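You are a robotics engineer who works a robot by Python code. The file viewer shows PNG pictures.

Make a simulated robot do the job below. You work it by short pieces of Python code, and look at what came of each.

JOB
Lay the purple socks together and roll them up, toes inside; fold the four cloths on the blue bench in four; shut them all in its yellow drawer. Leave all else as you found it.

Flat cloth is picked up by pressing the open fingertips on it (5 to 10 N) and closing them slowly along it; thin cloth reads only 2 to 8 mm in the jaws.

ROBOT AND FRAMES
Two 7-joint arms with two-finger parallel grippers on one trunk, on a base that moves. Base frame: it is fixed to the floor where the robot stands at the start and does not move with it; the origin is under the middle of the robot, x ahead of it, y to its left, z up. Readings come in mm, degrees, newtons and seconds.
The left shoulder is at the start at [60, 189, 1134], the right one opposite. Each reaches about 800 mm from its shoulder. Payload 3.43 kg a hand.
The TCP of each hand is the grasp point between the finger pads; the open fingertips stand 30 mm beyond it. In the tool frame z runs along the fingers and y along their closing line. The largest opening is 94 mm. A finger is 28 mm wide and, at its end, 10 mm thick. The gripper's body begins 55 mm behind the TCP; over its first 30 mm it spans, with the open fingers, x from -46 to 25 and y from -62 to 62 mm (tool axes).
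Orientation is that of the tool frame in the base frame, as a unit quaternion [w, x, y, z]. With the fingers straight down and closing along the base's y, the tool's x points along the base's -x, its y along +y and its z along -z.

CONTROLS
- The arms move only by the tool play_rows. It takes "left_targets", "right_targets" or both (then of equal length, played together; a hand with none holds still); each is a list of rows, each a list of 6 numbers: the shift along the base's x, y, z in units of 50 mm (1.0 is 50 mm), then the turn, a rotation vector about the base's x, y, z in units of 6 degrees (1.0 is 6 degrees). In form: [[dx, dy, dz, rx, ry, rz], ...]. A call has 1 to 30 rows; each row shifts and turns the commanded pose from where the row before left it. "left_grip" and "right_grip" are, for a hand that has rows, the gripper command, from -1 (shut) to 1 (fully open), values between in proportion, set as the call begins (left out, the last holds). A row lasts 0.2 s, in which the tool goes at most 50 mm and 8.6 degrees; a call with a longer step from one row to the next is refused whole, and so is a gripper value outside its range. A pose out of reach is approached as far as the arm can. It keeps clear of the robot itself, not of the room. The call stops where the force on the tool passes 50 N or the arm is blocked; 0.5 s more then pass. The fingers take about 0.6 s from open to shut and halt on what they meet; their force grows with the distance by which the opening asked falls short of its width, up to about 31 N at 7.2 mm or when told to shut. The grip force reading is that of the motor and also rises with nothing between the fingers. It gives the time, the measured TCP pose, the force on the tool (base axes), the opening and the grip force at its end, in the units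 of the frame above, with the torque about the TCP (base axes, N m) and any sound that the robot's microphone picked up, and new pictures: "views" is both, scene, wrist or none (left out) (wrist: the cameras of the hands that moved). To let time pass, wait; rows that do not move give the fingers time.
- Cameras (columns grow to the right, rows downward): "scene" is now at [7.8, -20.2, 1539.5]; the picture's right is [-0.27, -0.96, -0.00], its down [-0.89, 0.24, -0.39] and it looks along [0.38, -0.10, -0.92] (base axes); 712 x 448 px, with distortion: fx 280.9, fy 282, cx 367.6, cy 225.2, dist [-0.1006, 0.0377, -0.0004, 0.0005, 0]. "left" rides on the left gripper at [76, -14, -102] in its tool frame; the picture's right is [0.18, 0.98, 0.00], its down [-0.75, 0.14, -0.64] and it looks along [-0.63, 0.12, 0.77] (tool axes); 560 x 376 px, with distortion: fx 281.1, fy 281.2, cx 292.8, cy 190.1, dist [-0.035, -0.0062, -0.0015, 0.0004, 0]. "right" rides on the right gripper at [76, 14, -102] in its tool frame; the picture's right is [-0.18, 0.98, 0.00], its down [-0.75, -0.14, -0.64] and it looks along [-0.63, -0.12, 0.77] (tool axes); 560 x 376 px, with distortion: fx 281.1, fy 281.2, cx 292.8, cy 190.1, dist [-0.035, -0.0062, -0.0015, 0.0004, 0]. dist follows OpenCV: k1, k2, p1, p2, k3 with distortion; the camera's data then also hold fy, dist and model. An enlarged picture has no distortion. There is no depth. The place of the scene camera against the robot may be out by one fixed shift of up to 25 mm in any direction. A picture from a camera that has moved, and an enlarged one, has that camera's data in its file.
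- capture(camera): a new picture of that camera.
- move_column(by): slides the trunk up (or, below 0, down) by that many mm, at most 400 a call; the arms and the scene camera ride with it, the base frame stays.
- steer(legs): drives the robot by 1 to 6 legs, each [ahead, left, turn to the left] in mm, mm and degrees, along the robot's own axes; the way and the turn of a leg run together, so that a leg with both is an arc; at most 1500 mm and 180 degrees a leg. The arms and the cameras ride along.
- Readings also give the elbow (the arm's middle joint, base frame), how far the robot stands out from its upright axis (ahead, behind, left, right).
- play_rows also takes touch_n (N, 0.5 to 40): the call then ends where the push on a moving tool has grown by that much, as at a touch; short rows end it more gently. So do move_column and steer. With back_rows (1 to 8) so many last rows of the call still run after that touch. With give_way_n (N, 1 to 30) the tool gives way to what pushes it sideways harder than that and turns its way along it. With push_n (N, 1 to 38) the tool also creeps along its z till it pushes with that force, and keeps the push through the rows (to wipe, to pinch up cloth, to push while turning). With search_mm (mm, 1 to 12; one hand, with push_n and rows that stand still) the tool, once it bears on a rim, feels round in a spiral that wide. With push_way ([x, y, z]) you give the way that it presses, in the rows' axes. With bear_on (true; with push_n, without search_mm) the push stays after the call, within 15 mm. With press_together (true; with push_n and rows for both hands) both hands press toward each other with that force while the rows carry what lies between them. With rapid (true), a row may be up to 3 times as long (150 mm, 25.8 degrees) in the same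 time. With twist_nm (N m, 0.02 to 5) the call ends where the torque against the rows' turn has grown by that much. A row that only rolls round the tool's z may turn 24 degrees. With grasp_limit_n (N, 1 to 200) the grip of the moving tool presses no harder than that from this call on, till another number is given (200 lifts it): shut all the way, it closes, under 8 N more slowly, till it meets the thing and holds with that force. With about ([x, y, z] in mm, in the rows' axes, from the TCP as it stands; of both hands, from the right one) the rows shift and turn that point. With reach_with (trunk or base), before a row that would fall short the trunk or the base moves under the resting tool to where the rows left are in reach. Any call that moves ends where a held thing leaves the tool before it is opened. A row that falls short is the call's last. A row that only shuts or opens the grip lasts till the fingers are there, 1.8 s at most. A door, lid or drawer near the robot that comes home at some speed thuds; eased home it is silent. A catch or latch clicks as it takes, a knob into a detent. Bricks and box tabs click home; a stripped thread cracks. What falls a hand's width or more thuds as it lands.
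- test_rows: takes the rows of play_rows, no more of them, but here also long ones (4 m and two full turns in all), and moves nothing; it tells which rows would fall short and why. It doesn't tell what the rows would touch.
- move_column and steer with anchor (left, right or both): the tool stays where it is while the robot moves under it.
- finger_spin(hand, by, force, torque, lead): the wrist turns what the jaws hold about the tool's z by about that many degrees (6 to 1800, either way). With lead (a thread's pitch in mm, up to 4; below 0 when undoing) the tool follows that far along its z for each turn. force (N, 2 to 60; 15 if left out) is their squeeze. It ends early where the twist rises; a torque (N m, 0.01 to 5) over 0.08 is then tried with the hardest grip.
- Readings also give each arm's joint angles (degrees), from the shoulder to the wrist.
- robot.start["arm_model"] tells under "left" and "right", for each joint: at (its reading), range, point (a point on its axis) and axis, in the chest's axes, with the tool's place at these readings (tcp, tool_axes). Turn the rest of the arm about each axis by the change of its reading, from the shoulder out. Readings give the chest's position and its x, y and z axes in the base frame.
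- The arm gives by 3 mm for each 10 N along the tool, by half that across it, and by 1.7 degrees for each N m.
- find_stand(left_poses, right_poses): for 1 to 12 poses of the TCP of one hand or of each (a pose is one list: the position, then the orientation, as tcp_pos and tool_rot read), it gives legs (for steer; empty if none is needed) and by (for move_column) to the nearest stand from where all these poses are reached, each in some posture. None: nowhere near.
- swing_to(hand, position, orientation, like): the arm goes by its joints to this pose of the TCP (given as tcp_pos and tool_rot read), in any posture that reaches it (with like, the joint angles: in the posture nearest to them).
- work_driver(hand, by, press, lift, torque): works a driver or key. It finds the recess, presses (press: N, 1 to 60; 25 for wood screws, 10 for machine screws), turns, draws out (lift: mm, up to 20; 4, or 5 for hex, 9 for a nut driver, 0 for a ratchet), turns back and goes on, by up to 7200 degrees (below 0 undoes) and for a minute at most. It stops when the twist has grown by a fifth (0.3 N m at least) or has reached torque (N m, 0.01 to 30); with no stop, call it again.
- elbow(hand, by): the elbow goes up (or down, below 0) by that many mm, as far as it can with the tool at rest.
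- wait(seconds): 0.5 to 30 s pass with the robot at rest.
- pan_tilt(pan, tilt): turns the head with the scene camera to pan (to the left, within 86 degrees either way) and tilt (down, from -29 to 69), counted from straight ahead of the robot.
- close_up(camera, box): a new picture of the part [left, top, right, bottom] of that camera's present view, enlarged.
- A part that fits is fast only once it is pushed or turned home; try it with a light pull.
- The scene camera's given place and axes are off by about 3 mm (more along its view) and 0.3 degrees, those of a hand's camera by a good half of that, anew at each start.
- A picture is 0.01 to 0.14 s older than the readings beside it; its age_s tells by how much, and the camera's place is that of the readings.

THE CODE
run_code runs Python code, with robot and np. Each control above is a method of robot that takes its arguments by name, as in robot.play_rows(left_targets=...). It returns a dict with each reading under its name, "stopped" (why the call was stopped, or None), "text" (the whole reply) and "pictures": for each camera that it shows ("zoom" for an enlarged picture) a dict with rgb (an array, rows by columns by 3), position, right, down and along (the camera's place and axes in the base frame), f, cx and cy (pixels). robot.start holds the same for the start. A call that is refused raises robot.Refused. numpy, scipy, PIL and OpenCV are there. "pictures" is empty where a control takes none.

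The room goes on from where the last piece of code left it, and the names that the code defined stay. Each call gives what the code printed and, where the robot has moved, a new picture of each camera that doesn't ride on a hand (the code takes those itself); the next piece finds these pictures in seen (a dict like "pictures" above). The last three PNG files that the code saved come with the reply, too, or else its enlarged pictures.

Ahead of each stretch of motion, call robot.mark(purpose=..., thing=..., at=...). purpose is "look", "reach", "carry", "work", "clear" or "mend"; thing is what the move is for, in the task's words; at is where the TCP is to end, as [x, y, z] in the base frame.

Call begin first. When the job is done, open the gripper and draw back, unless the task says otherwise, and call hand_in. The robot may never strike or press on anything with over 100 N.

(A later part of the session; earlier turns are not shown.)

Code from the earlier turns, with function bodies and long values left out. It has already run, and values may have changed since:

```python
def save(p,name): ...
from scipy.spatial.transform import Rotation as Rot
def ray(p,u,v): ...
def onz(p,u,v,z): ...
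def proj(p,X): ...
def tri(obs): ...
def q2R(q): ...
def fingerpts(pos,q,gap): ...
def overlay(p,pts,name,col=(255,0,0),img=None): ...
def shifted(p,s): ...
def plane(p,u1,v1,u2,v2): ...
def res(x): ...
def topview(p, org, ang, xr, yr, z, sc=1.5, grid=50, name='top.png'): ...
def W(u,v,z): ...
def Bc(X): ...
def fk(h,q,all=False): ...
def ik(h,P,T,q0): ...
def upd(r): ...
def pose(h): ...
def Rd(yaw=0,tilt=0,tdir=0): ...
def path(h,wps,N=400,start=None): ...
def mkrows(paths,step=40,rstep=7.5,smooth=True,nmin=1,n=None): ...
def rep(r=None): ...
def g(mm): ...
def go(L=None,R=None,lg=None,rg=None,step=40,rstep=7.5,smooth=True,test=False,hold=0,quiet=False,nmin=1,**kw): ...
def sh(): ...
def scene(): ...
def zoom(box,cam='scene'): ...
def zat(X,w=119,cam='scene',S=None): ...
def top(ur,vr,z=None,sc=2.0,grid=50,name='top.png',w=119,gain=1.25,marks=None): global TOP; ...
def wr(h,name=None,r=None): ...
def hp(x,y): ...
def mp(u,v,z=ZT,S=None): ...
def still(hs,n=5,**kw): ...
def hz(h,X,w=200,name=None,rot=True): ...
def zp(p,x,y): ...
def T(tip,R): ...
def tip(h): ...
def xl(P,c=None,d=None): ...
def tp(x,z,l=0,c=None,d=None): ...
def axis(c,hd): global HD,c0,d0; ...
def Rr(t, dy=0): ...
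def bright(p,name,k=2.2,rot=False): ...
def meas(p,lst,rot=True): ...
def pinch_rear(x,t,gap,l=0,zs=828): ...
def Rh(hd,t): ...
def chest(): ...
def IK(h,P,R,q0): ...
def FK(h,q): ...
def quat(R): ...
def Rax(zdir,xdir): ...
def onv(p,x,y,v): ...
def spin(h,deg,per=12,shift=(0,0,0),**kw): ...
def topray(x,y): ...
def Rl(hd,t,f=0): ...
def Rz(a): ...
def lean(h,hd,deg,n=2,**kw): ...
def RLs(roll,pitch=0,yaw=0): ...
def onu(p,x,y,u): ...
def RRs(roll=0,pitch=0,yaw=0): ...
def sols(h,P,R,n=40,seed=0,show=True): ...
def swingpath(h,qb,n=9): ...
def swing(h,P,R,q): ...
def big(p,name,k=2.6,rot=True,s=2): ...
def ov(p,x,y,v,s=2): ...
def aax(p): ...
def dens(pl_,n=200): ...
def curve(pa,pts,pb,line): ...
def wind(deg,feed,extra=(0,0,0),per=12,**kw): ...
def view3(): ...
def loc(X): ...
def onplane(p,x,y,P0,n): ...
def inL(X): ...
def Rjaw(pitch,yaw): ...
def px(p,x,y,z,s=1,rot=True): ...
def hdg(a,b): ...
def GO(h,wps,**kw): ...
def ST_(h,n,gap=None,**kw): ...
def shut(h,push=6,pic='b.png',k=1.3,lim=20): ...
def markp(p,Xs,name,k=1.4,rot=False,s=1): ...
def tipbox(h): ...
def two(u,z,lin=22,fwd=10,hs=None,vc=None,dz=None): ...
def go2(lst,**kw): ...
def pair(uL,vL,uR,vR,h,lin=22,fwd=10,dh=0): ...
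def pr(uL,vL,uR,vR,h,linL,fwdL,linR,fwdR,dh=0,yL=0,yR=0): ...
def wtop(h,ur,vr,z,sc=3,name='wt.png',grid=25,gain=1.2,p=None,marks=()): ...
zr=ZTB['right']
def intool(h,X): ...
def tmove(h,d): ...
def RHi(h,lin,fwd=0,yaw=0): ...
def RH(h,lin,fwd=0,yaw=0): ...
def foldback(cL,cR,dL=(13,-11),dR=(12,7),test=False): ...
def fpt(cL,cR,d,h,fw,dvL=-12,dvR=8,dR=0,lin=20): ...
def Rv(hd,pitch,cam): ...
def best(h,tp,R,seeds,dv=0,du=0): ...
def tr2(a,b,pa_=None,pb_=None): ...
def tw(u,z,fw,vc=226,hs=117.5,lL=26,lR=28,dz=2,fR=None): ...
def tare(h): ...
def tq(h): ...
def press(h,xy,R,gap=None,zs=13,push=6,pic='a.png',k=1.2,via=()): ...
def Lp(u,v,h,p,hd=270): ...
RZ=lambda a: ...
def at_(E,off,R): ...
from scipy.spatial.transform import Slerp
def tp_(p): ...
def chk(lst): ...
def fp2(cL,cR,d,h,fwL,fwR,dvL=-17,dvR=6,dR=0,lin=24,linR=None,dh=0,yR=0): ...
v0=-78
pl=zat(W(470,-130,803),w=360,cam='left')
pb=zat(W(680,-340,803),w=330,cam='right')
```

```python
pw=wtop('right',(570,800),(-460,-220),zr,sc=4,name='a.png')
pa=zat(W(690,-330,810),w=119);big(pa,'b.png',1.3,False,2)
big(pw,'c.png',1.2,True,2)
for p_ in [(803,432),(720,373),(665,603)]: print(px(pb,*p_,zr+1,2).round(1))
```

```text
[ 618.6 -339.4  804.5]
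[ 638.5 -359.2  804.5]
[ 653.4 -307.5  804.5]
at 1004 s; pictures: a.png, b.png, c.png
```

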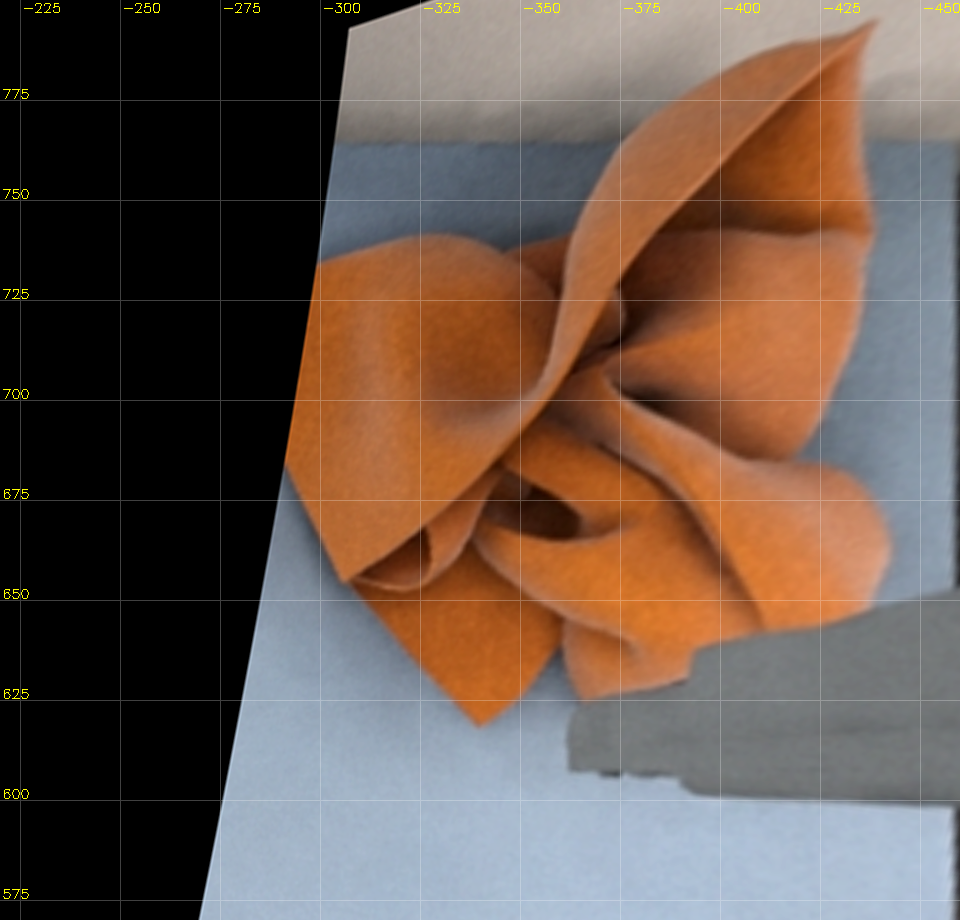

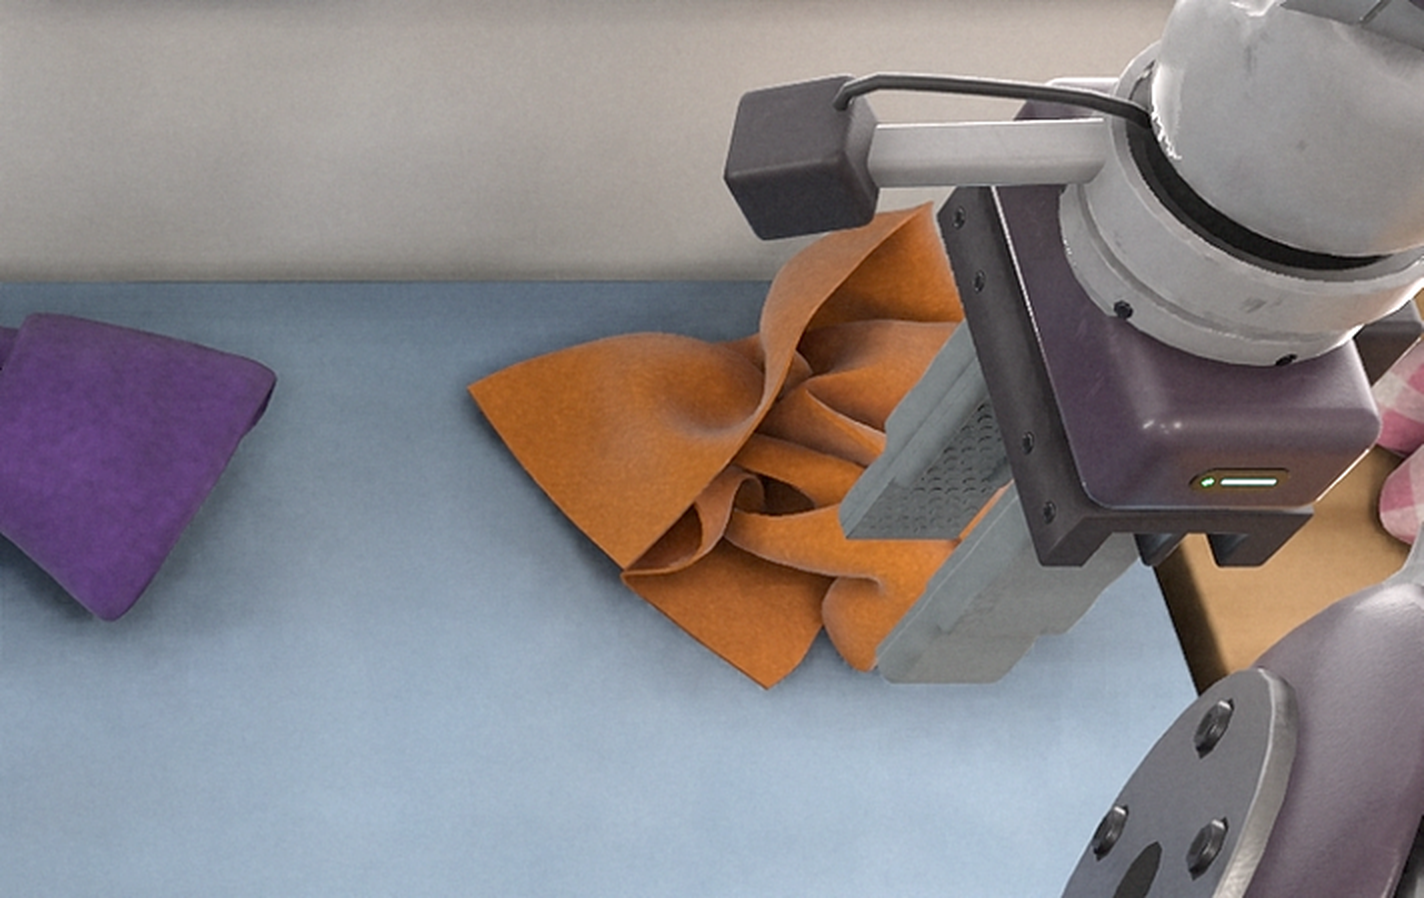

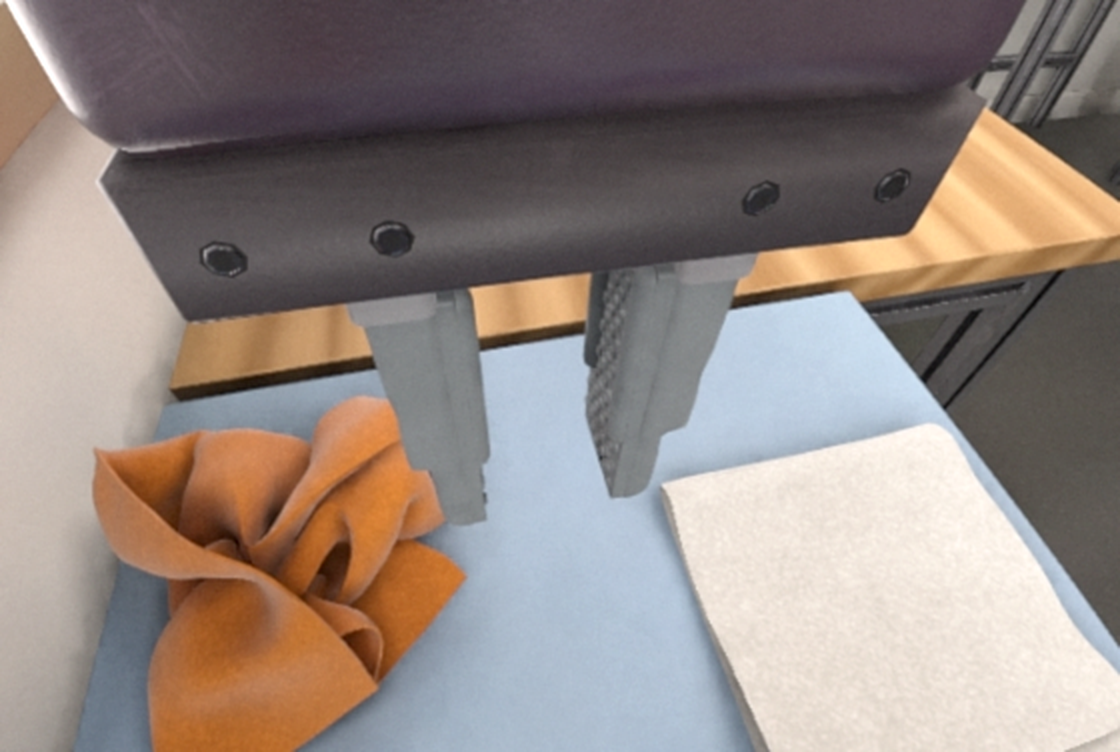

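```python
Ro=Rh(180,2.5)
WAIT=T((505,215,975),RLs(180,5,30))
robot.mark(purpose='reach',thing='orange cloth, corner',at=T((620.5,-339.5,zr),Ro)[0].tolist())
Lw=[T((480,110,925),Slerp([0,1],Rot.concatenate([pose('left')[1],WAIT[1]]))(0.45)),WAIT]
Rw=[T((612,-337,855),Ro),T((620,-339.5,zr+13),Ro)]
go(L=Lw,R=Rw,test=True)
r=go(L=Lw,R=Rw,lg=34,step=30)
pb=zat(W(625,-340,805),w=240,cam='right');big(pb,'c.png',1.2,True,2)
wtop('right',(580,680),(-390,-290),zr+1,sc=7,name='a.png',marks=[(tip('right')[0]+15,tip('right')[1]+d) for d in(-14,14)]+[(tip('right')[0]-15,tip('right')[1]+d) for d in(-14,14)]);
```

```text
15 every row is in reach
left: uvz [490.7 241.3 977. ] z[ 0.5  -0.86 -0.07] y[0.87 0.5  0.05] F [-0.9 -0.1 -0.3] gap 33.6 gf 0.2 q [38, 29, 51, 103, -98, -86, -6]
right: uvz [ 619.4 -338.   847.2] z[ 0.04 -0.   -1.  ] y[ 1.   -0.    0.04] F [-0.3  0.4 -0.1] gap 30.4 gf 0.0 q [27, 67, -12, 89, 2, 33, 61]
t 1008.0 stopped None
["left joints allow a turn about the tool's z of: [180.0, -180.0]", "right joints allow a turn about the tool's z of: [110.0, -230.0]"]
at 1008 s; pictures: scene, c.png, a.png
```

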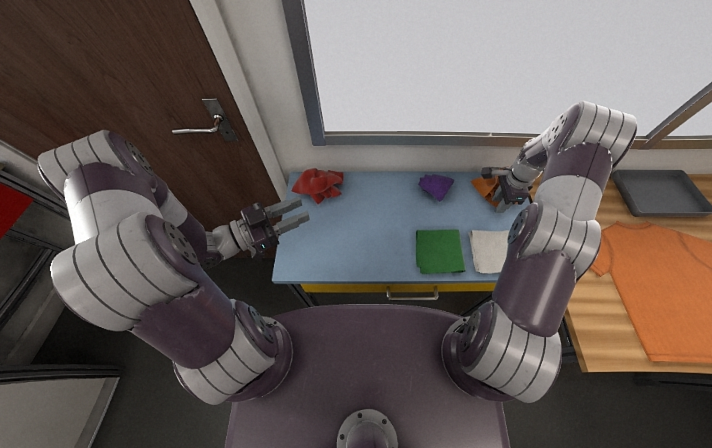

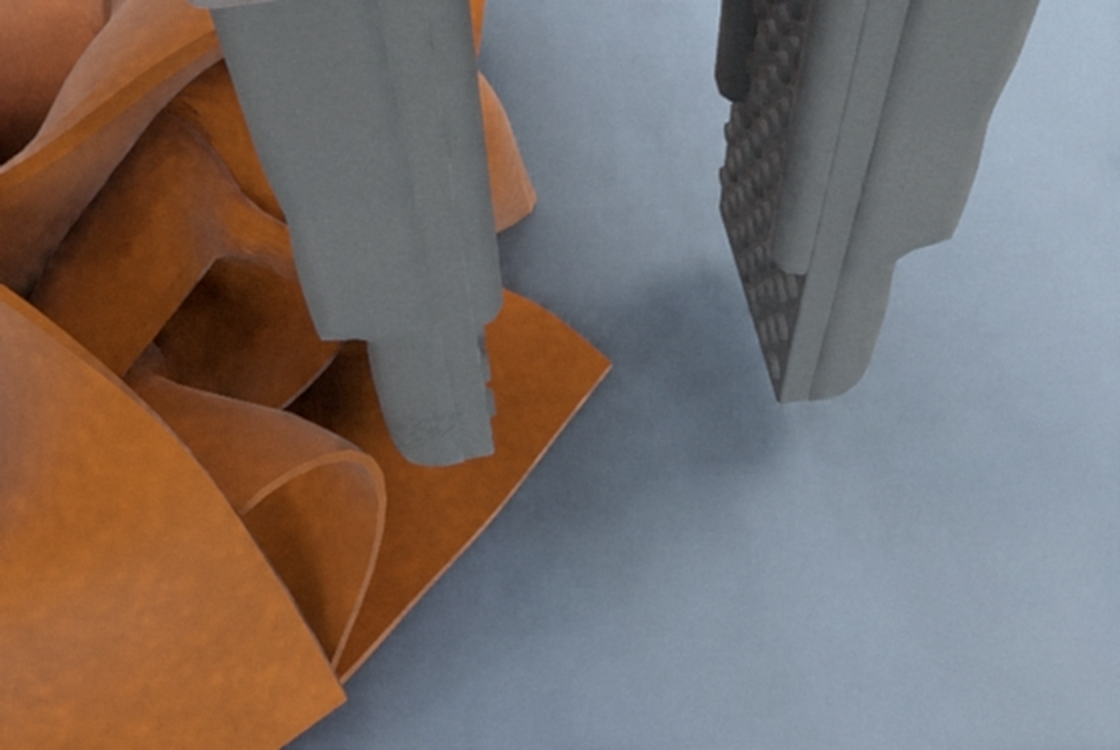

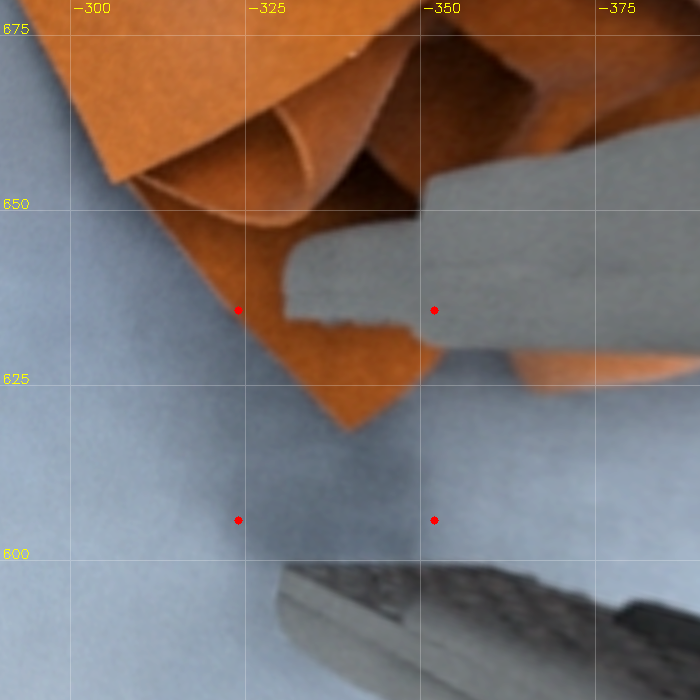

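```python
tare('right')
GO('right',[T((619.5,-339.5,zr-5),Ro)],step=5,touch_n=2.5,quiet=True)
ST_('right',2,push_n=6,quiet=True);tq('right');print(tip('right').round(1))
bright(zat(W(*tip('right')),w=240,cam='right'),'a.png',1.2,True)
```

```text
right tool F [-0.3  0.7 -5.8] T [ 0.113 -0.011 -0.001] load at x -0 y -23
[ 620.1 -339.3  805.6]
at 1010 s; pictures: scene, a.png
```

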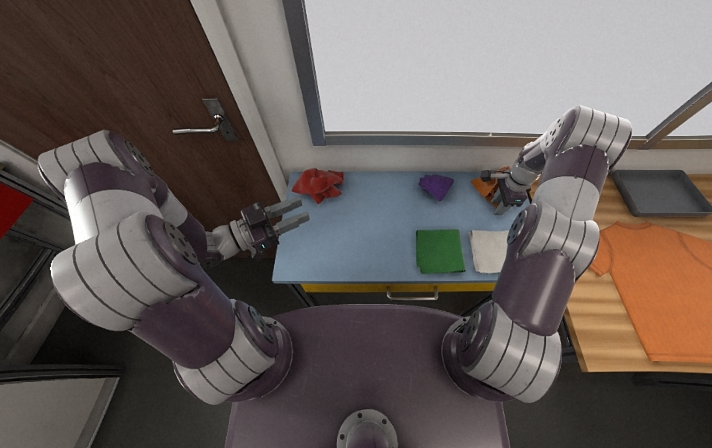

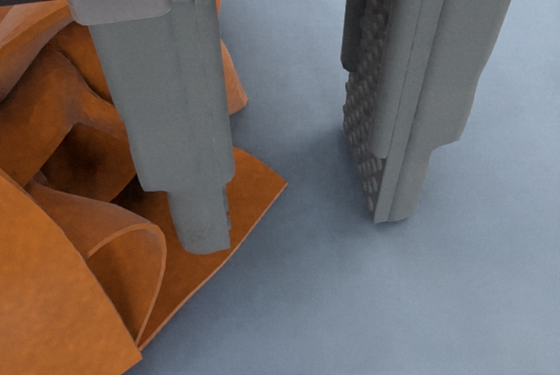

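```python
lean('right',0,1.2,n=1,push_n=6);o=tq('right');print(tip('right').round(1))
```

```text
right tool F [ 0.4 -0.7 -7.4] T [-0.016 -0.015 -0.   ] load at x -4 y 5
[ 620.3 -339.1  805.6]
at 1011 s; pictures: scene
```

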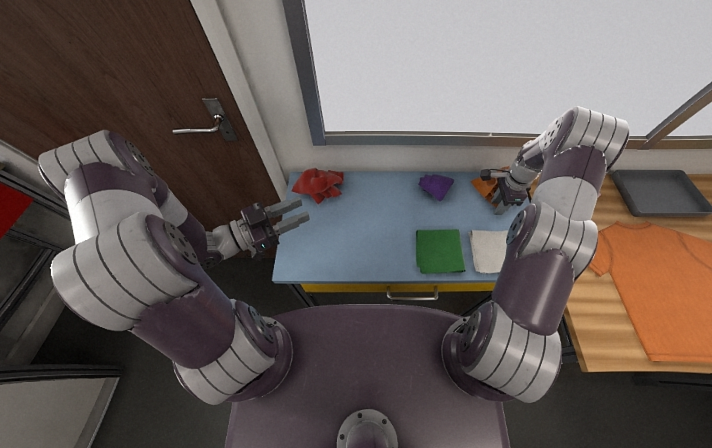

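```python
shut('right',push=7)
pb=zat(W(*tip('right')),w=180,cam='right');big(pb,'b.png',1.3,True,2)
```

```text
gap 0.0 1.7
right tool F [-0.3  1.2 -6.5] T [-0.032  0.087 -0.008] load at x 15 y -1
at 1017 s; pictures: scene, b.png
```

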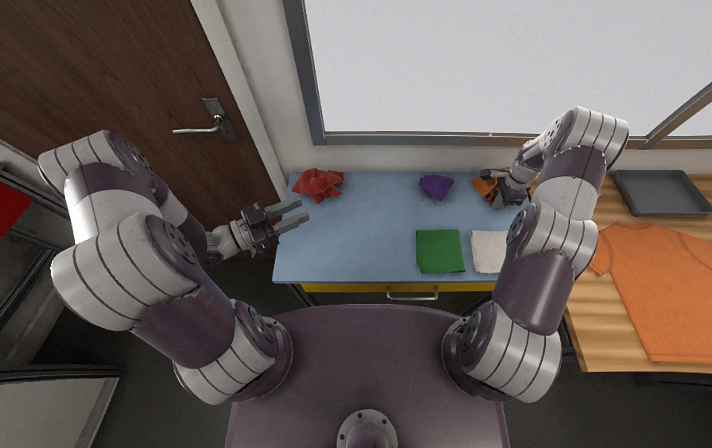

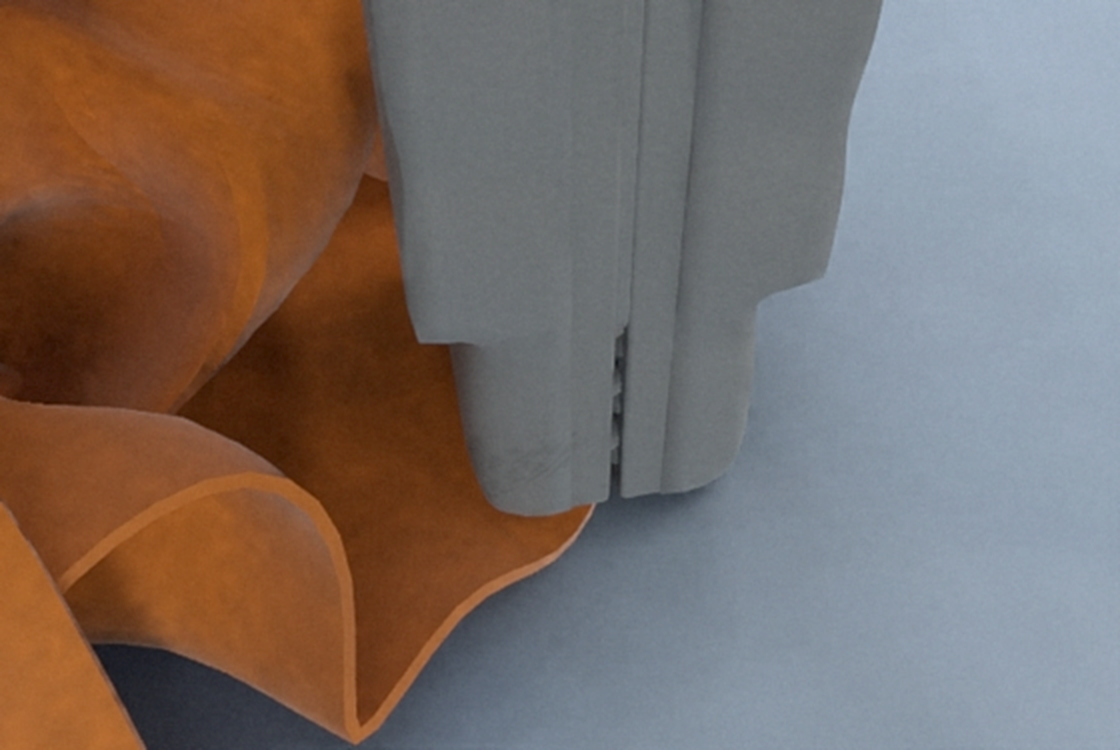

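```python
pa=zat(W(625,-340,805),w=119);big(pa,'a.png',1.3,False,2)
pb=zat(W(*tip('right')),w=100,cam='right');big(pb,'b.png',1.5,True,2);rep()
```

```text
left: uvz [490.5 241.7 977.1] z[ 0.5  -0.86 -0.07] y[0.87 0.5  0.05] F [-0.7  0.2 -0.1] gap 33.6 gf 0.0 q [38, 29, 51, 103, -97, -86, -6]
right: uvz [ 620.3 -338.9  836. ] z[ 0.03 -0.   -1.  ] y[1.   0.   0.03] F [0.8 0.2 6.4] gap 0.0 gf 1.7 q [27, 69, -11, 86, 1, 34, 62]
t 1017.0 stopped None
at 1017 s; pictures: a.png, b.png
```

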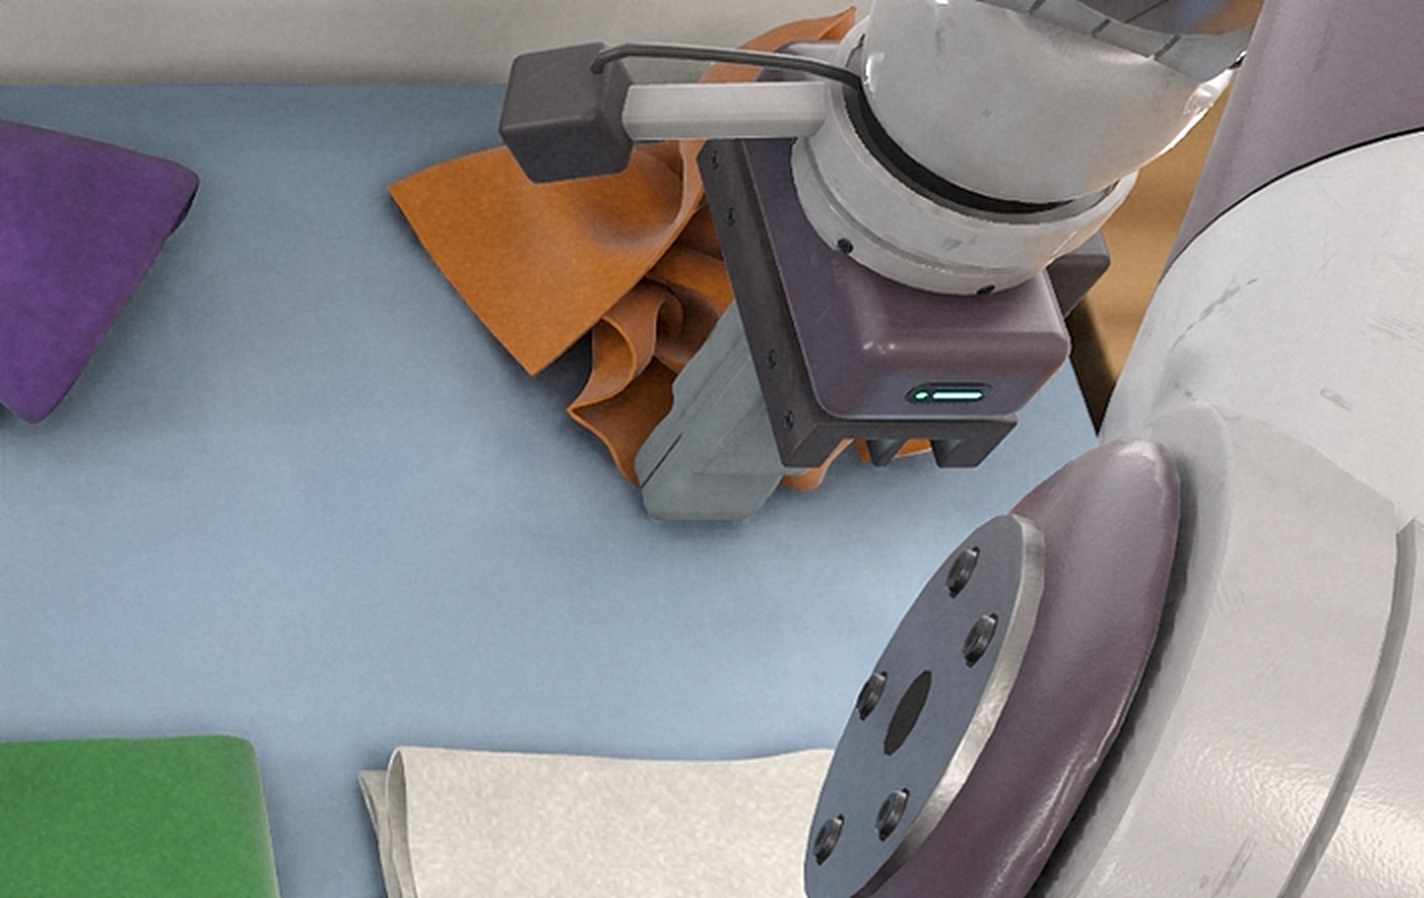

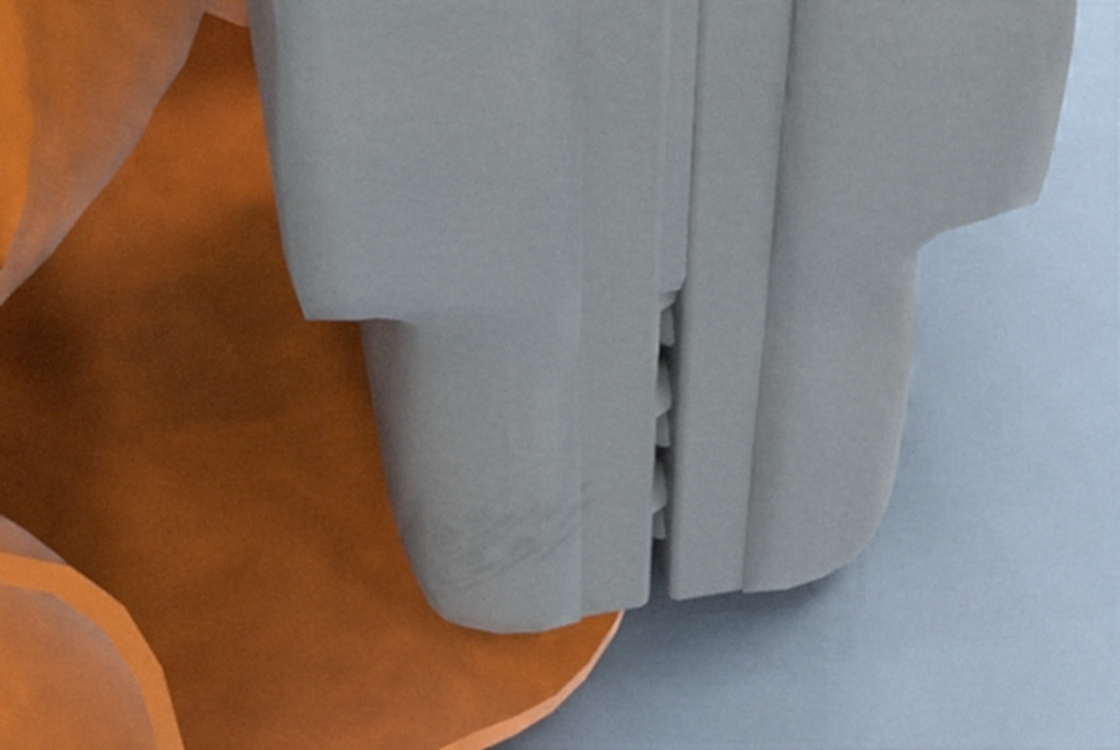

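```python
robot.mark(purpose='mend',thing='orange cloth, corner',at=T((620,-339,zr+12),Ro)[0].tolist())
r=go(R=[T((619,-339,zr+13),Rh(180,2.5))],step=12,quiet=True)
ST_('right',2,gap=30)
pb=zat(W(615,-340,805),w=200,cam='right');big(pb,'b.png',1.3,True,2)
wtop('right',(580,680),(-390,-290),zr+1,sc=7,name='a.png',marks=[(tip('right')[0]+15,tip('right')[1]+d) for d in(-14,14)]+[(tip('right')[0]-15,tip('right')[1]+d) for d in(-14,14)]);
```

```text
left: uvz [490.7 240.8 977.1] z[ 0.5  -0.86 -0.07] y[0.87 0.5  0.05] F [-0.8  0.2 -0.1] gap 33.6 gf 0.0 q [38, 29, 51, 103, -97, -86, -6]
right: uvz [ 616.7 -339.3  843.4] z[ 0.04 -0.   -1.  ] y[1.   0.   0.04] F [ 0.3  0.3 -0.4] gap 30.0 gf 0.1 q [27, 67, -10, 89, 2, 32, 61]
t 1018.4 stopped None
["right joints allow a turn about the tool's z of: [110.0, -230.0]"]
at 1018 s; pictures: scene, b.png, a.png
```

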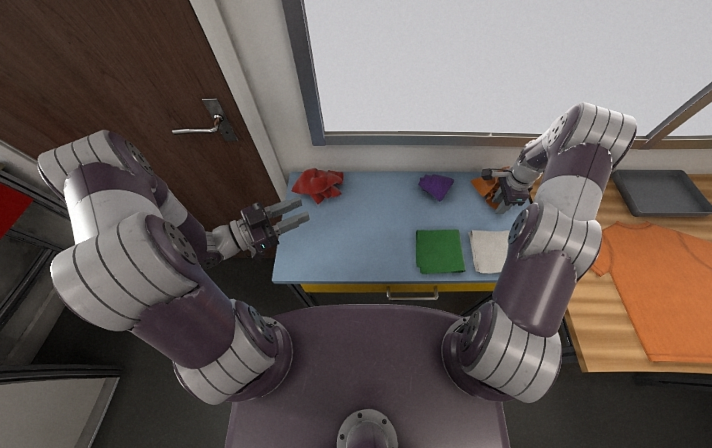

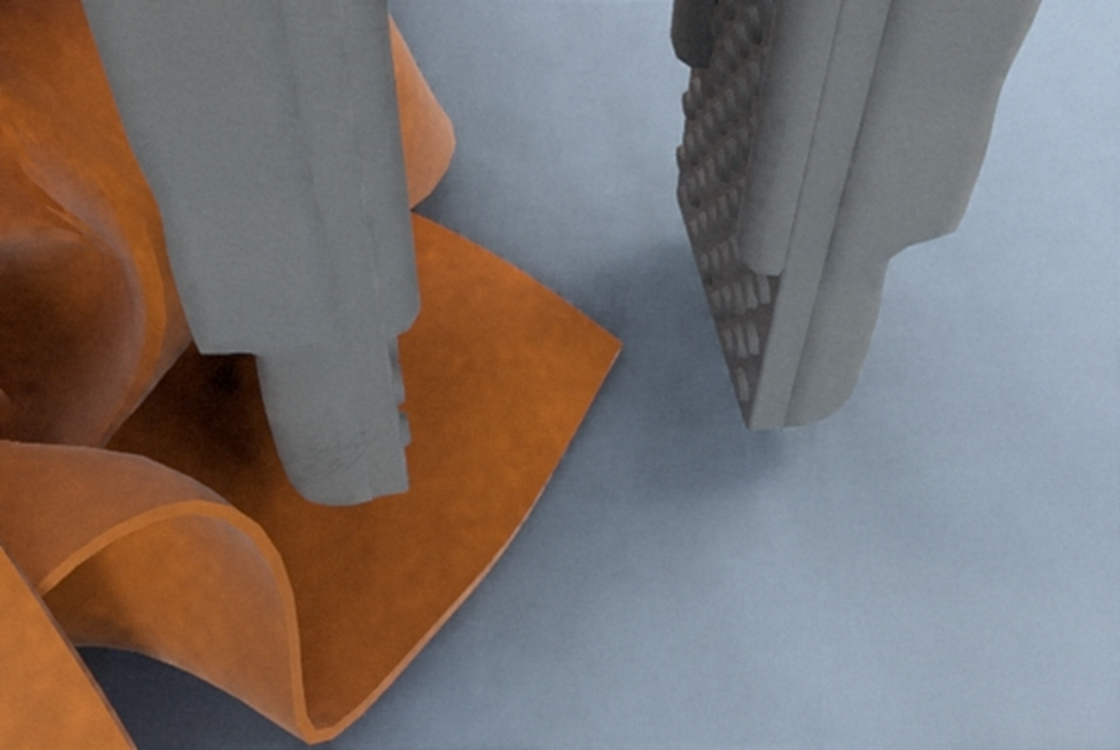

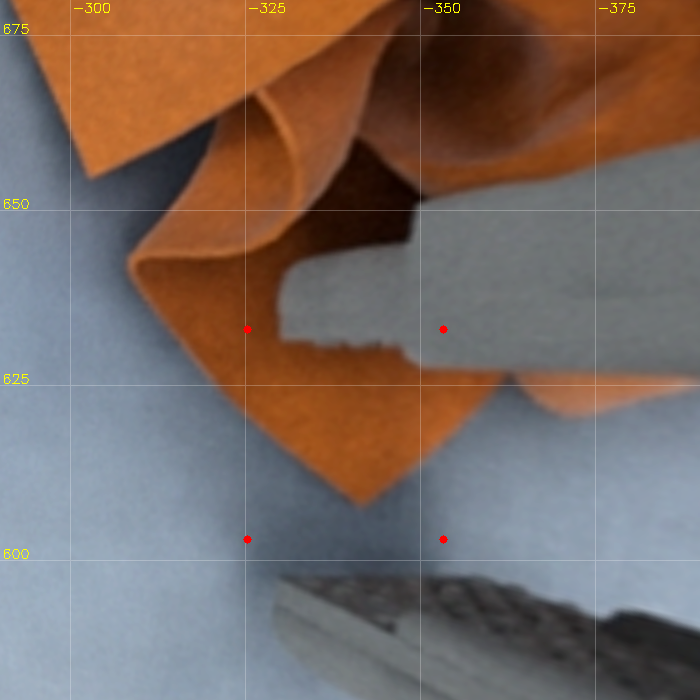

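```python
Ro=Rh(180,2.1)
o=press('right',(615.5,-341),Ro,gap=22,zs=9,pic=None)
pb=zat(W(*tip('right')),w=160,cam='right');big(pb,'b.png',1.3,True,2)
```

```text
right tool F [-0.7 -0.6 -5.7] T [-0.117  0.087 -0.006] load at x 19 y 24
tip [ 615.5 -341.4  805.6]
at 1021 s; pictures: scene, b.png
```

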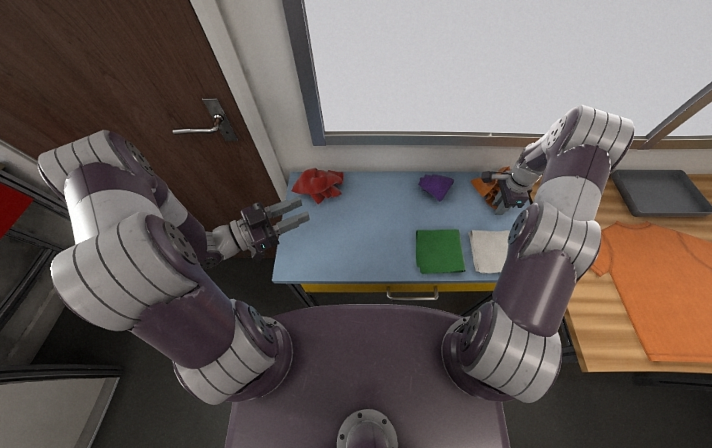

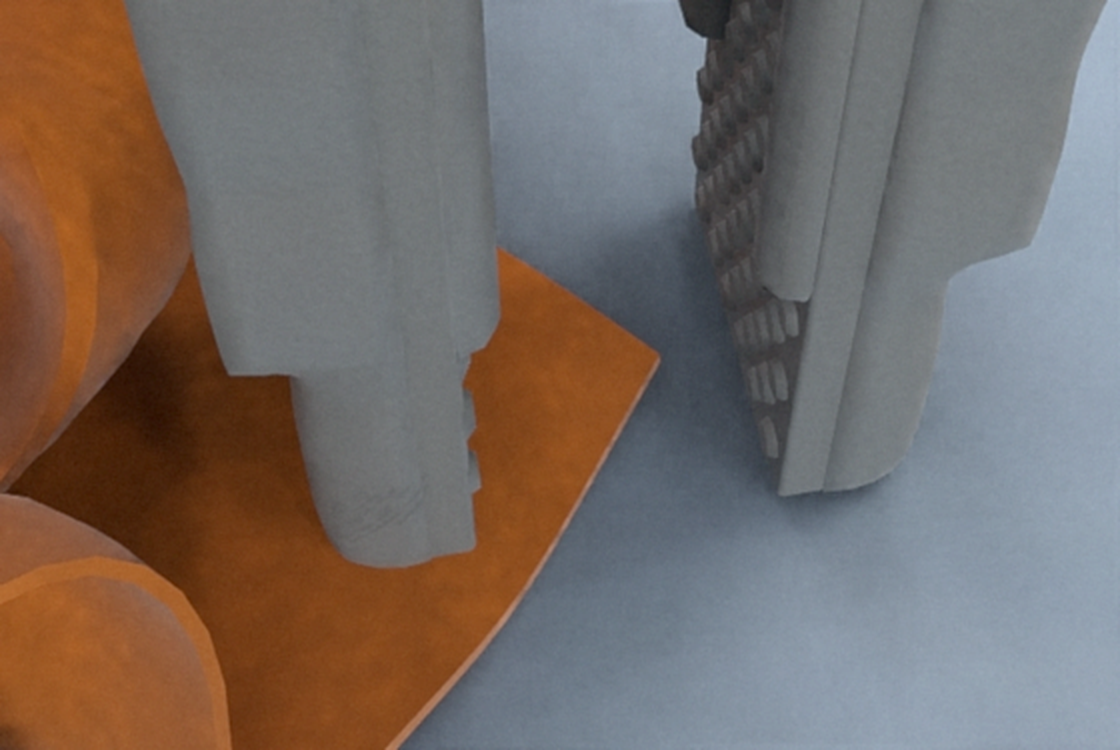

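```python
lean('right',215,1.2,n=1,push_n=6);o=tq('right');print(tip('right').round(1),Bc(pose('right')[1].as_matrix()[:,2]).round(3))
pb=zat(W(*tip('right')),w=160,cam='right');big(pb,'b.png',1.3,True,2)
```

```text
right tool F [-0.  -1.  -5.1] T [ 0.009 -0.005  0.03 ] load at x -1 y 4
[ 615.6 -341.2  805.5] [ 0.053  0.009 -0.999]
at 1022 s; pictures: scene, b.png
```

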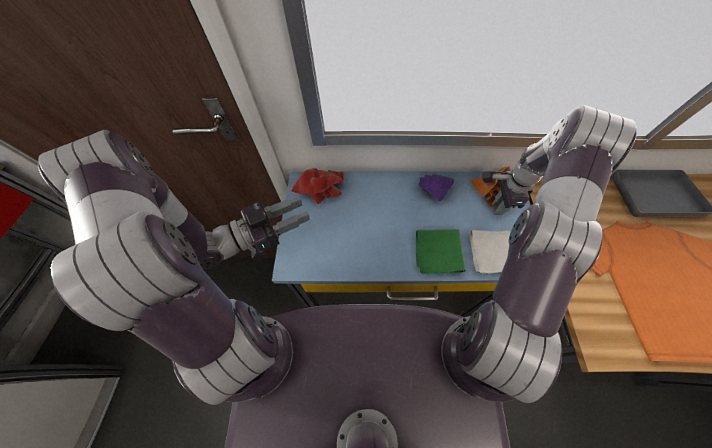

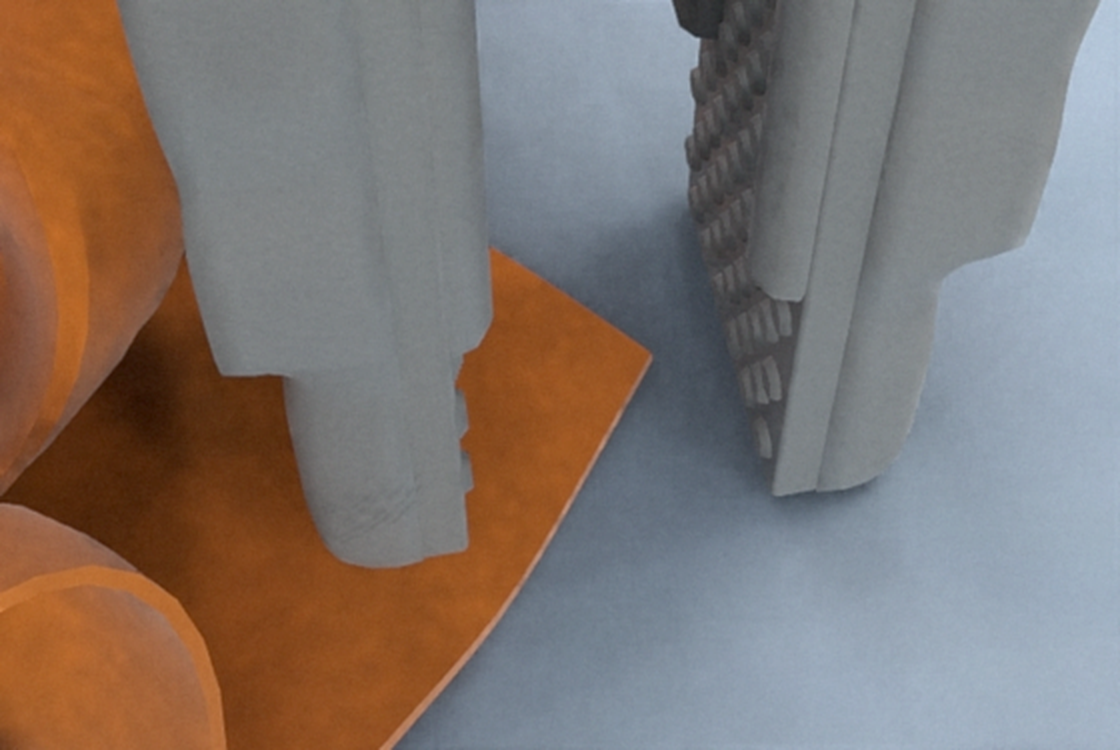

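```python
lean('right',180,0.6,n=1,push_n=7);o=tq('right')
shut('right',push=7,pic=None)
pb=zat(W(*tip('right')),w=160,cam='right');big(pb,'b.png',1.3,True,2)
```

```text
right tool F [-0.7  0.  -6.1] T [0.11  0.064 0.014] load at x 14 y -18
gap 1.5 19.3
right tool F [-0.1  2.  -7.9] T [-0.063  0.003 -0.   ] load at x 1 y 0
at 1025 s; pictures: scene, b.png
```

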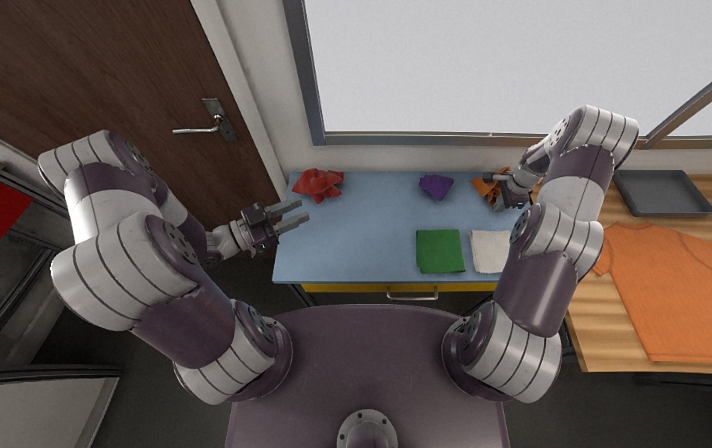

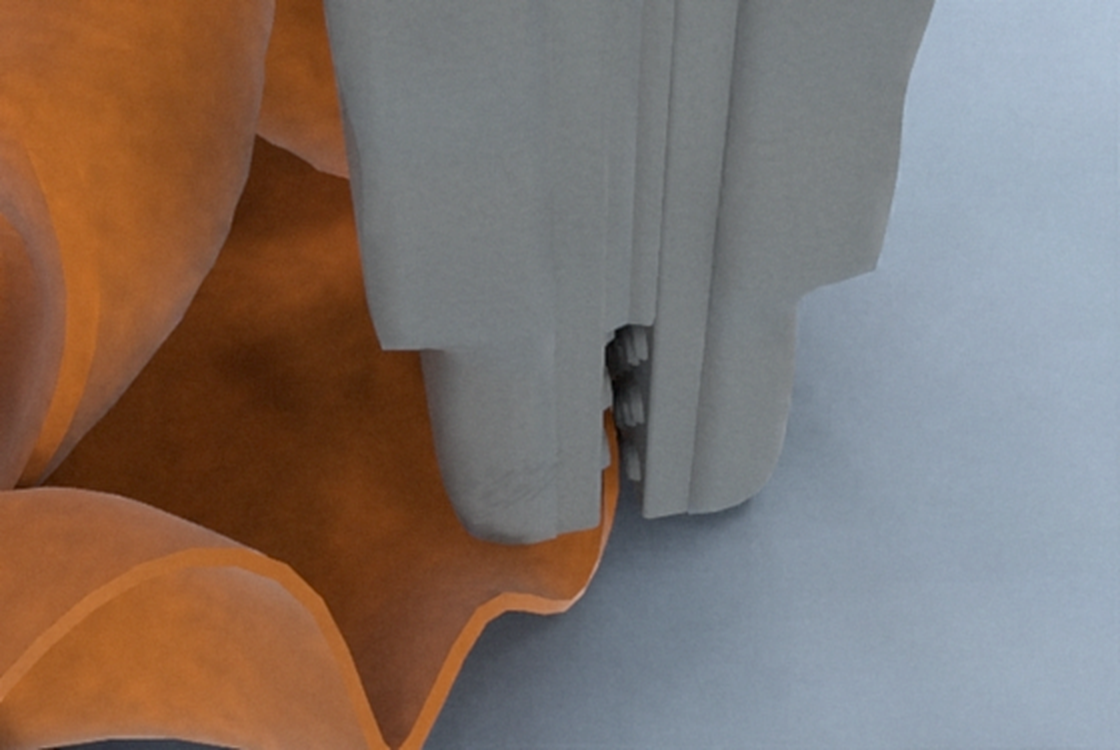

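```python
Rw=[T((617,-341,860),Rh(180,4)),T((625,-338,1000),Rh(180,8)),T((620,-325,1130),Rh(180,14)),T((605,-280,1205),Rh(180,18))]
go(R=Rw,test=True)
robot.mark(purpose='carry',thing='orange cloth, hanging by a corner',at=T((578,10,1197),Rh(180,18))[0].tolist())
r=go(R=Rw,step=28,hold=1)
pa=zat(W(605,-280,1000),w=260);big(pa,'a.png',1.3,False,2)
pl=zat(W(605,-280,1010),w=300,cam='left');big(pl,'b.png',1.2,True,2)
pb=robot.capture(camera='right')['pictures']['right'];big(pb,'c.png',1.2,True,2)
```

```text
11 right hand would fall short: row 8, 9, 10, 11 (row 8: joint 6 at its end (1 is at the shoulder); short by 20.0 mm and 0.0 degrees; the last pose is in reach with the trunk moved by 100.0 mm; with reach_with the robot looks for a place from which the rows are in reach)
left: uvz [491.  240.9 977.2] z[ 0.5  -0.87 -0.07] y[0.87 0.49 0.05] F [-0.8  0.1 -0.3] gap 33.6 gf 0.1 q [38, 29, 51, 103, -97, -86, -6]
right: uvz [ 616.9 -332.6 1104.1] z[ 0.19  0.   -0.98] y[ 0.98 -0.    0.19] F [ 0.5  0.6 -0.6] gap 1.5 gf 19.1 q [28, 39, -17, 93, 7, 55, 58]
t 1027.4 stopped None
['right hand out of reach, approached as far as the arm can: row 10 (row 10: joint 6 at its end (1 is at the shoulder); short by 5.0 mm and 0.0 degrees)', "right joints allow a turn about the tool's z of: [110.0, -230.0]"]
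at 1029 s; pictures: scene, a.png, b.png, c.png
```

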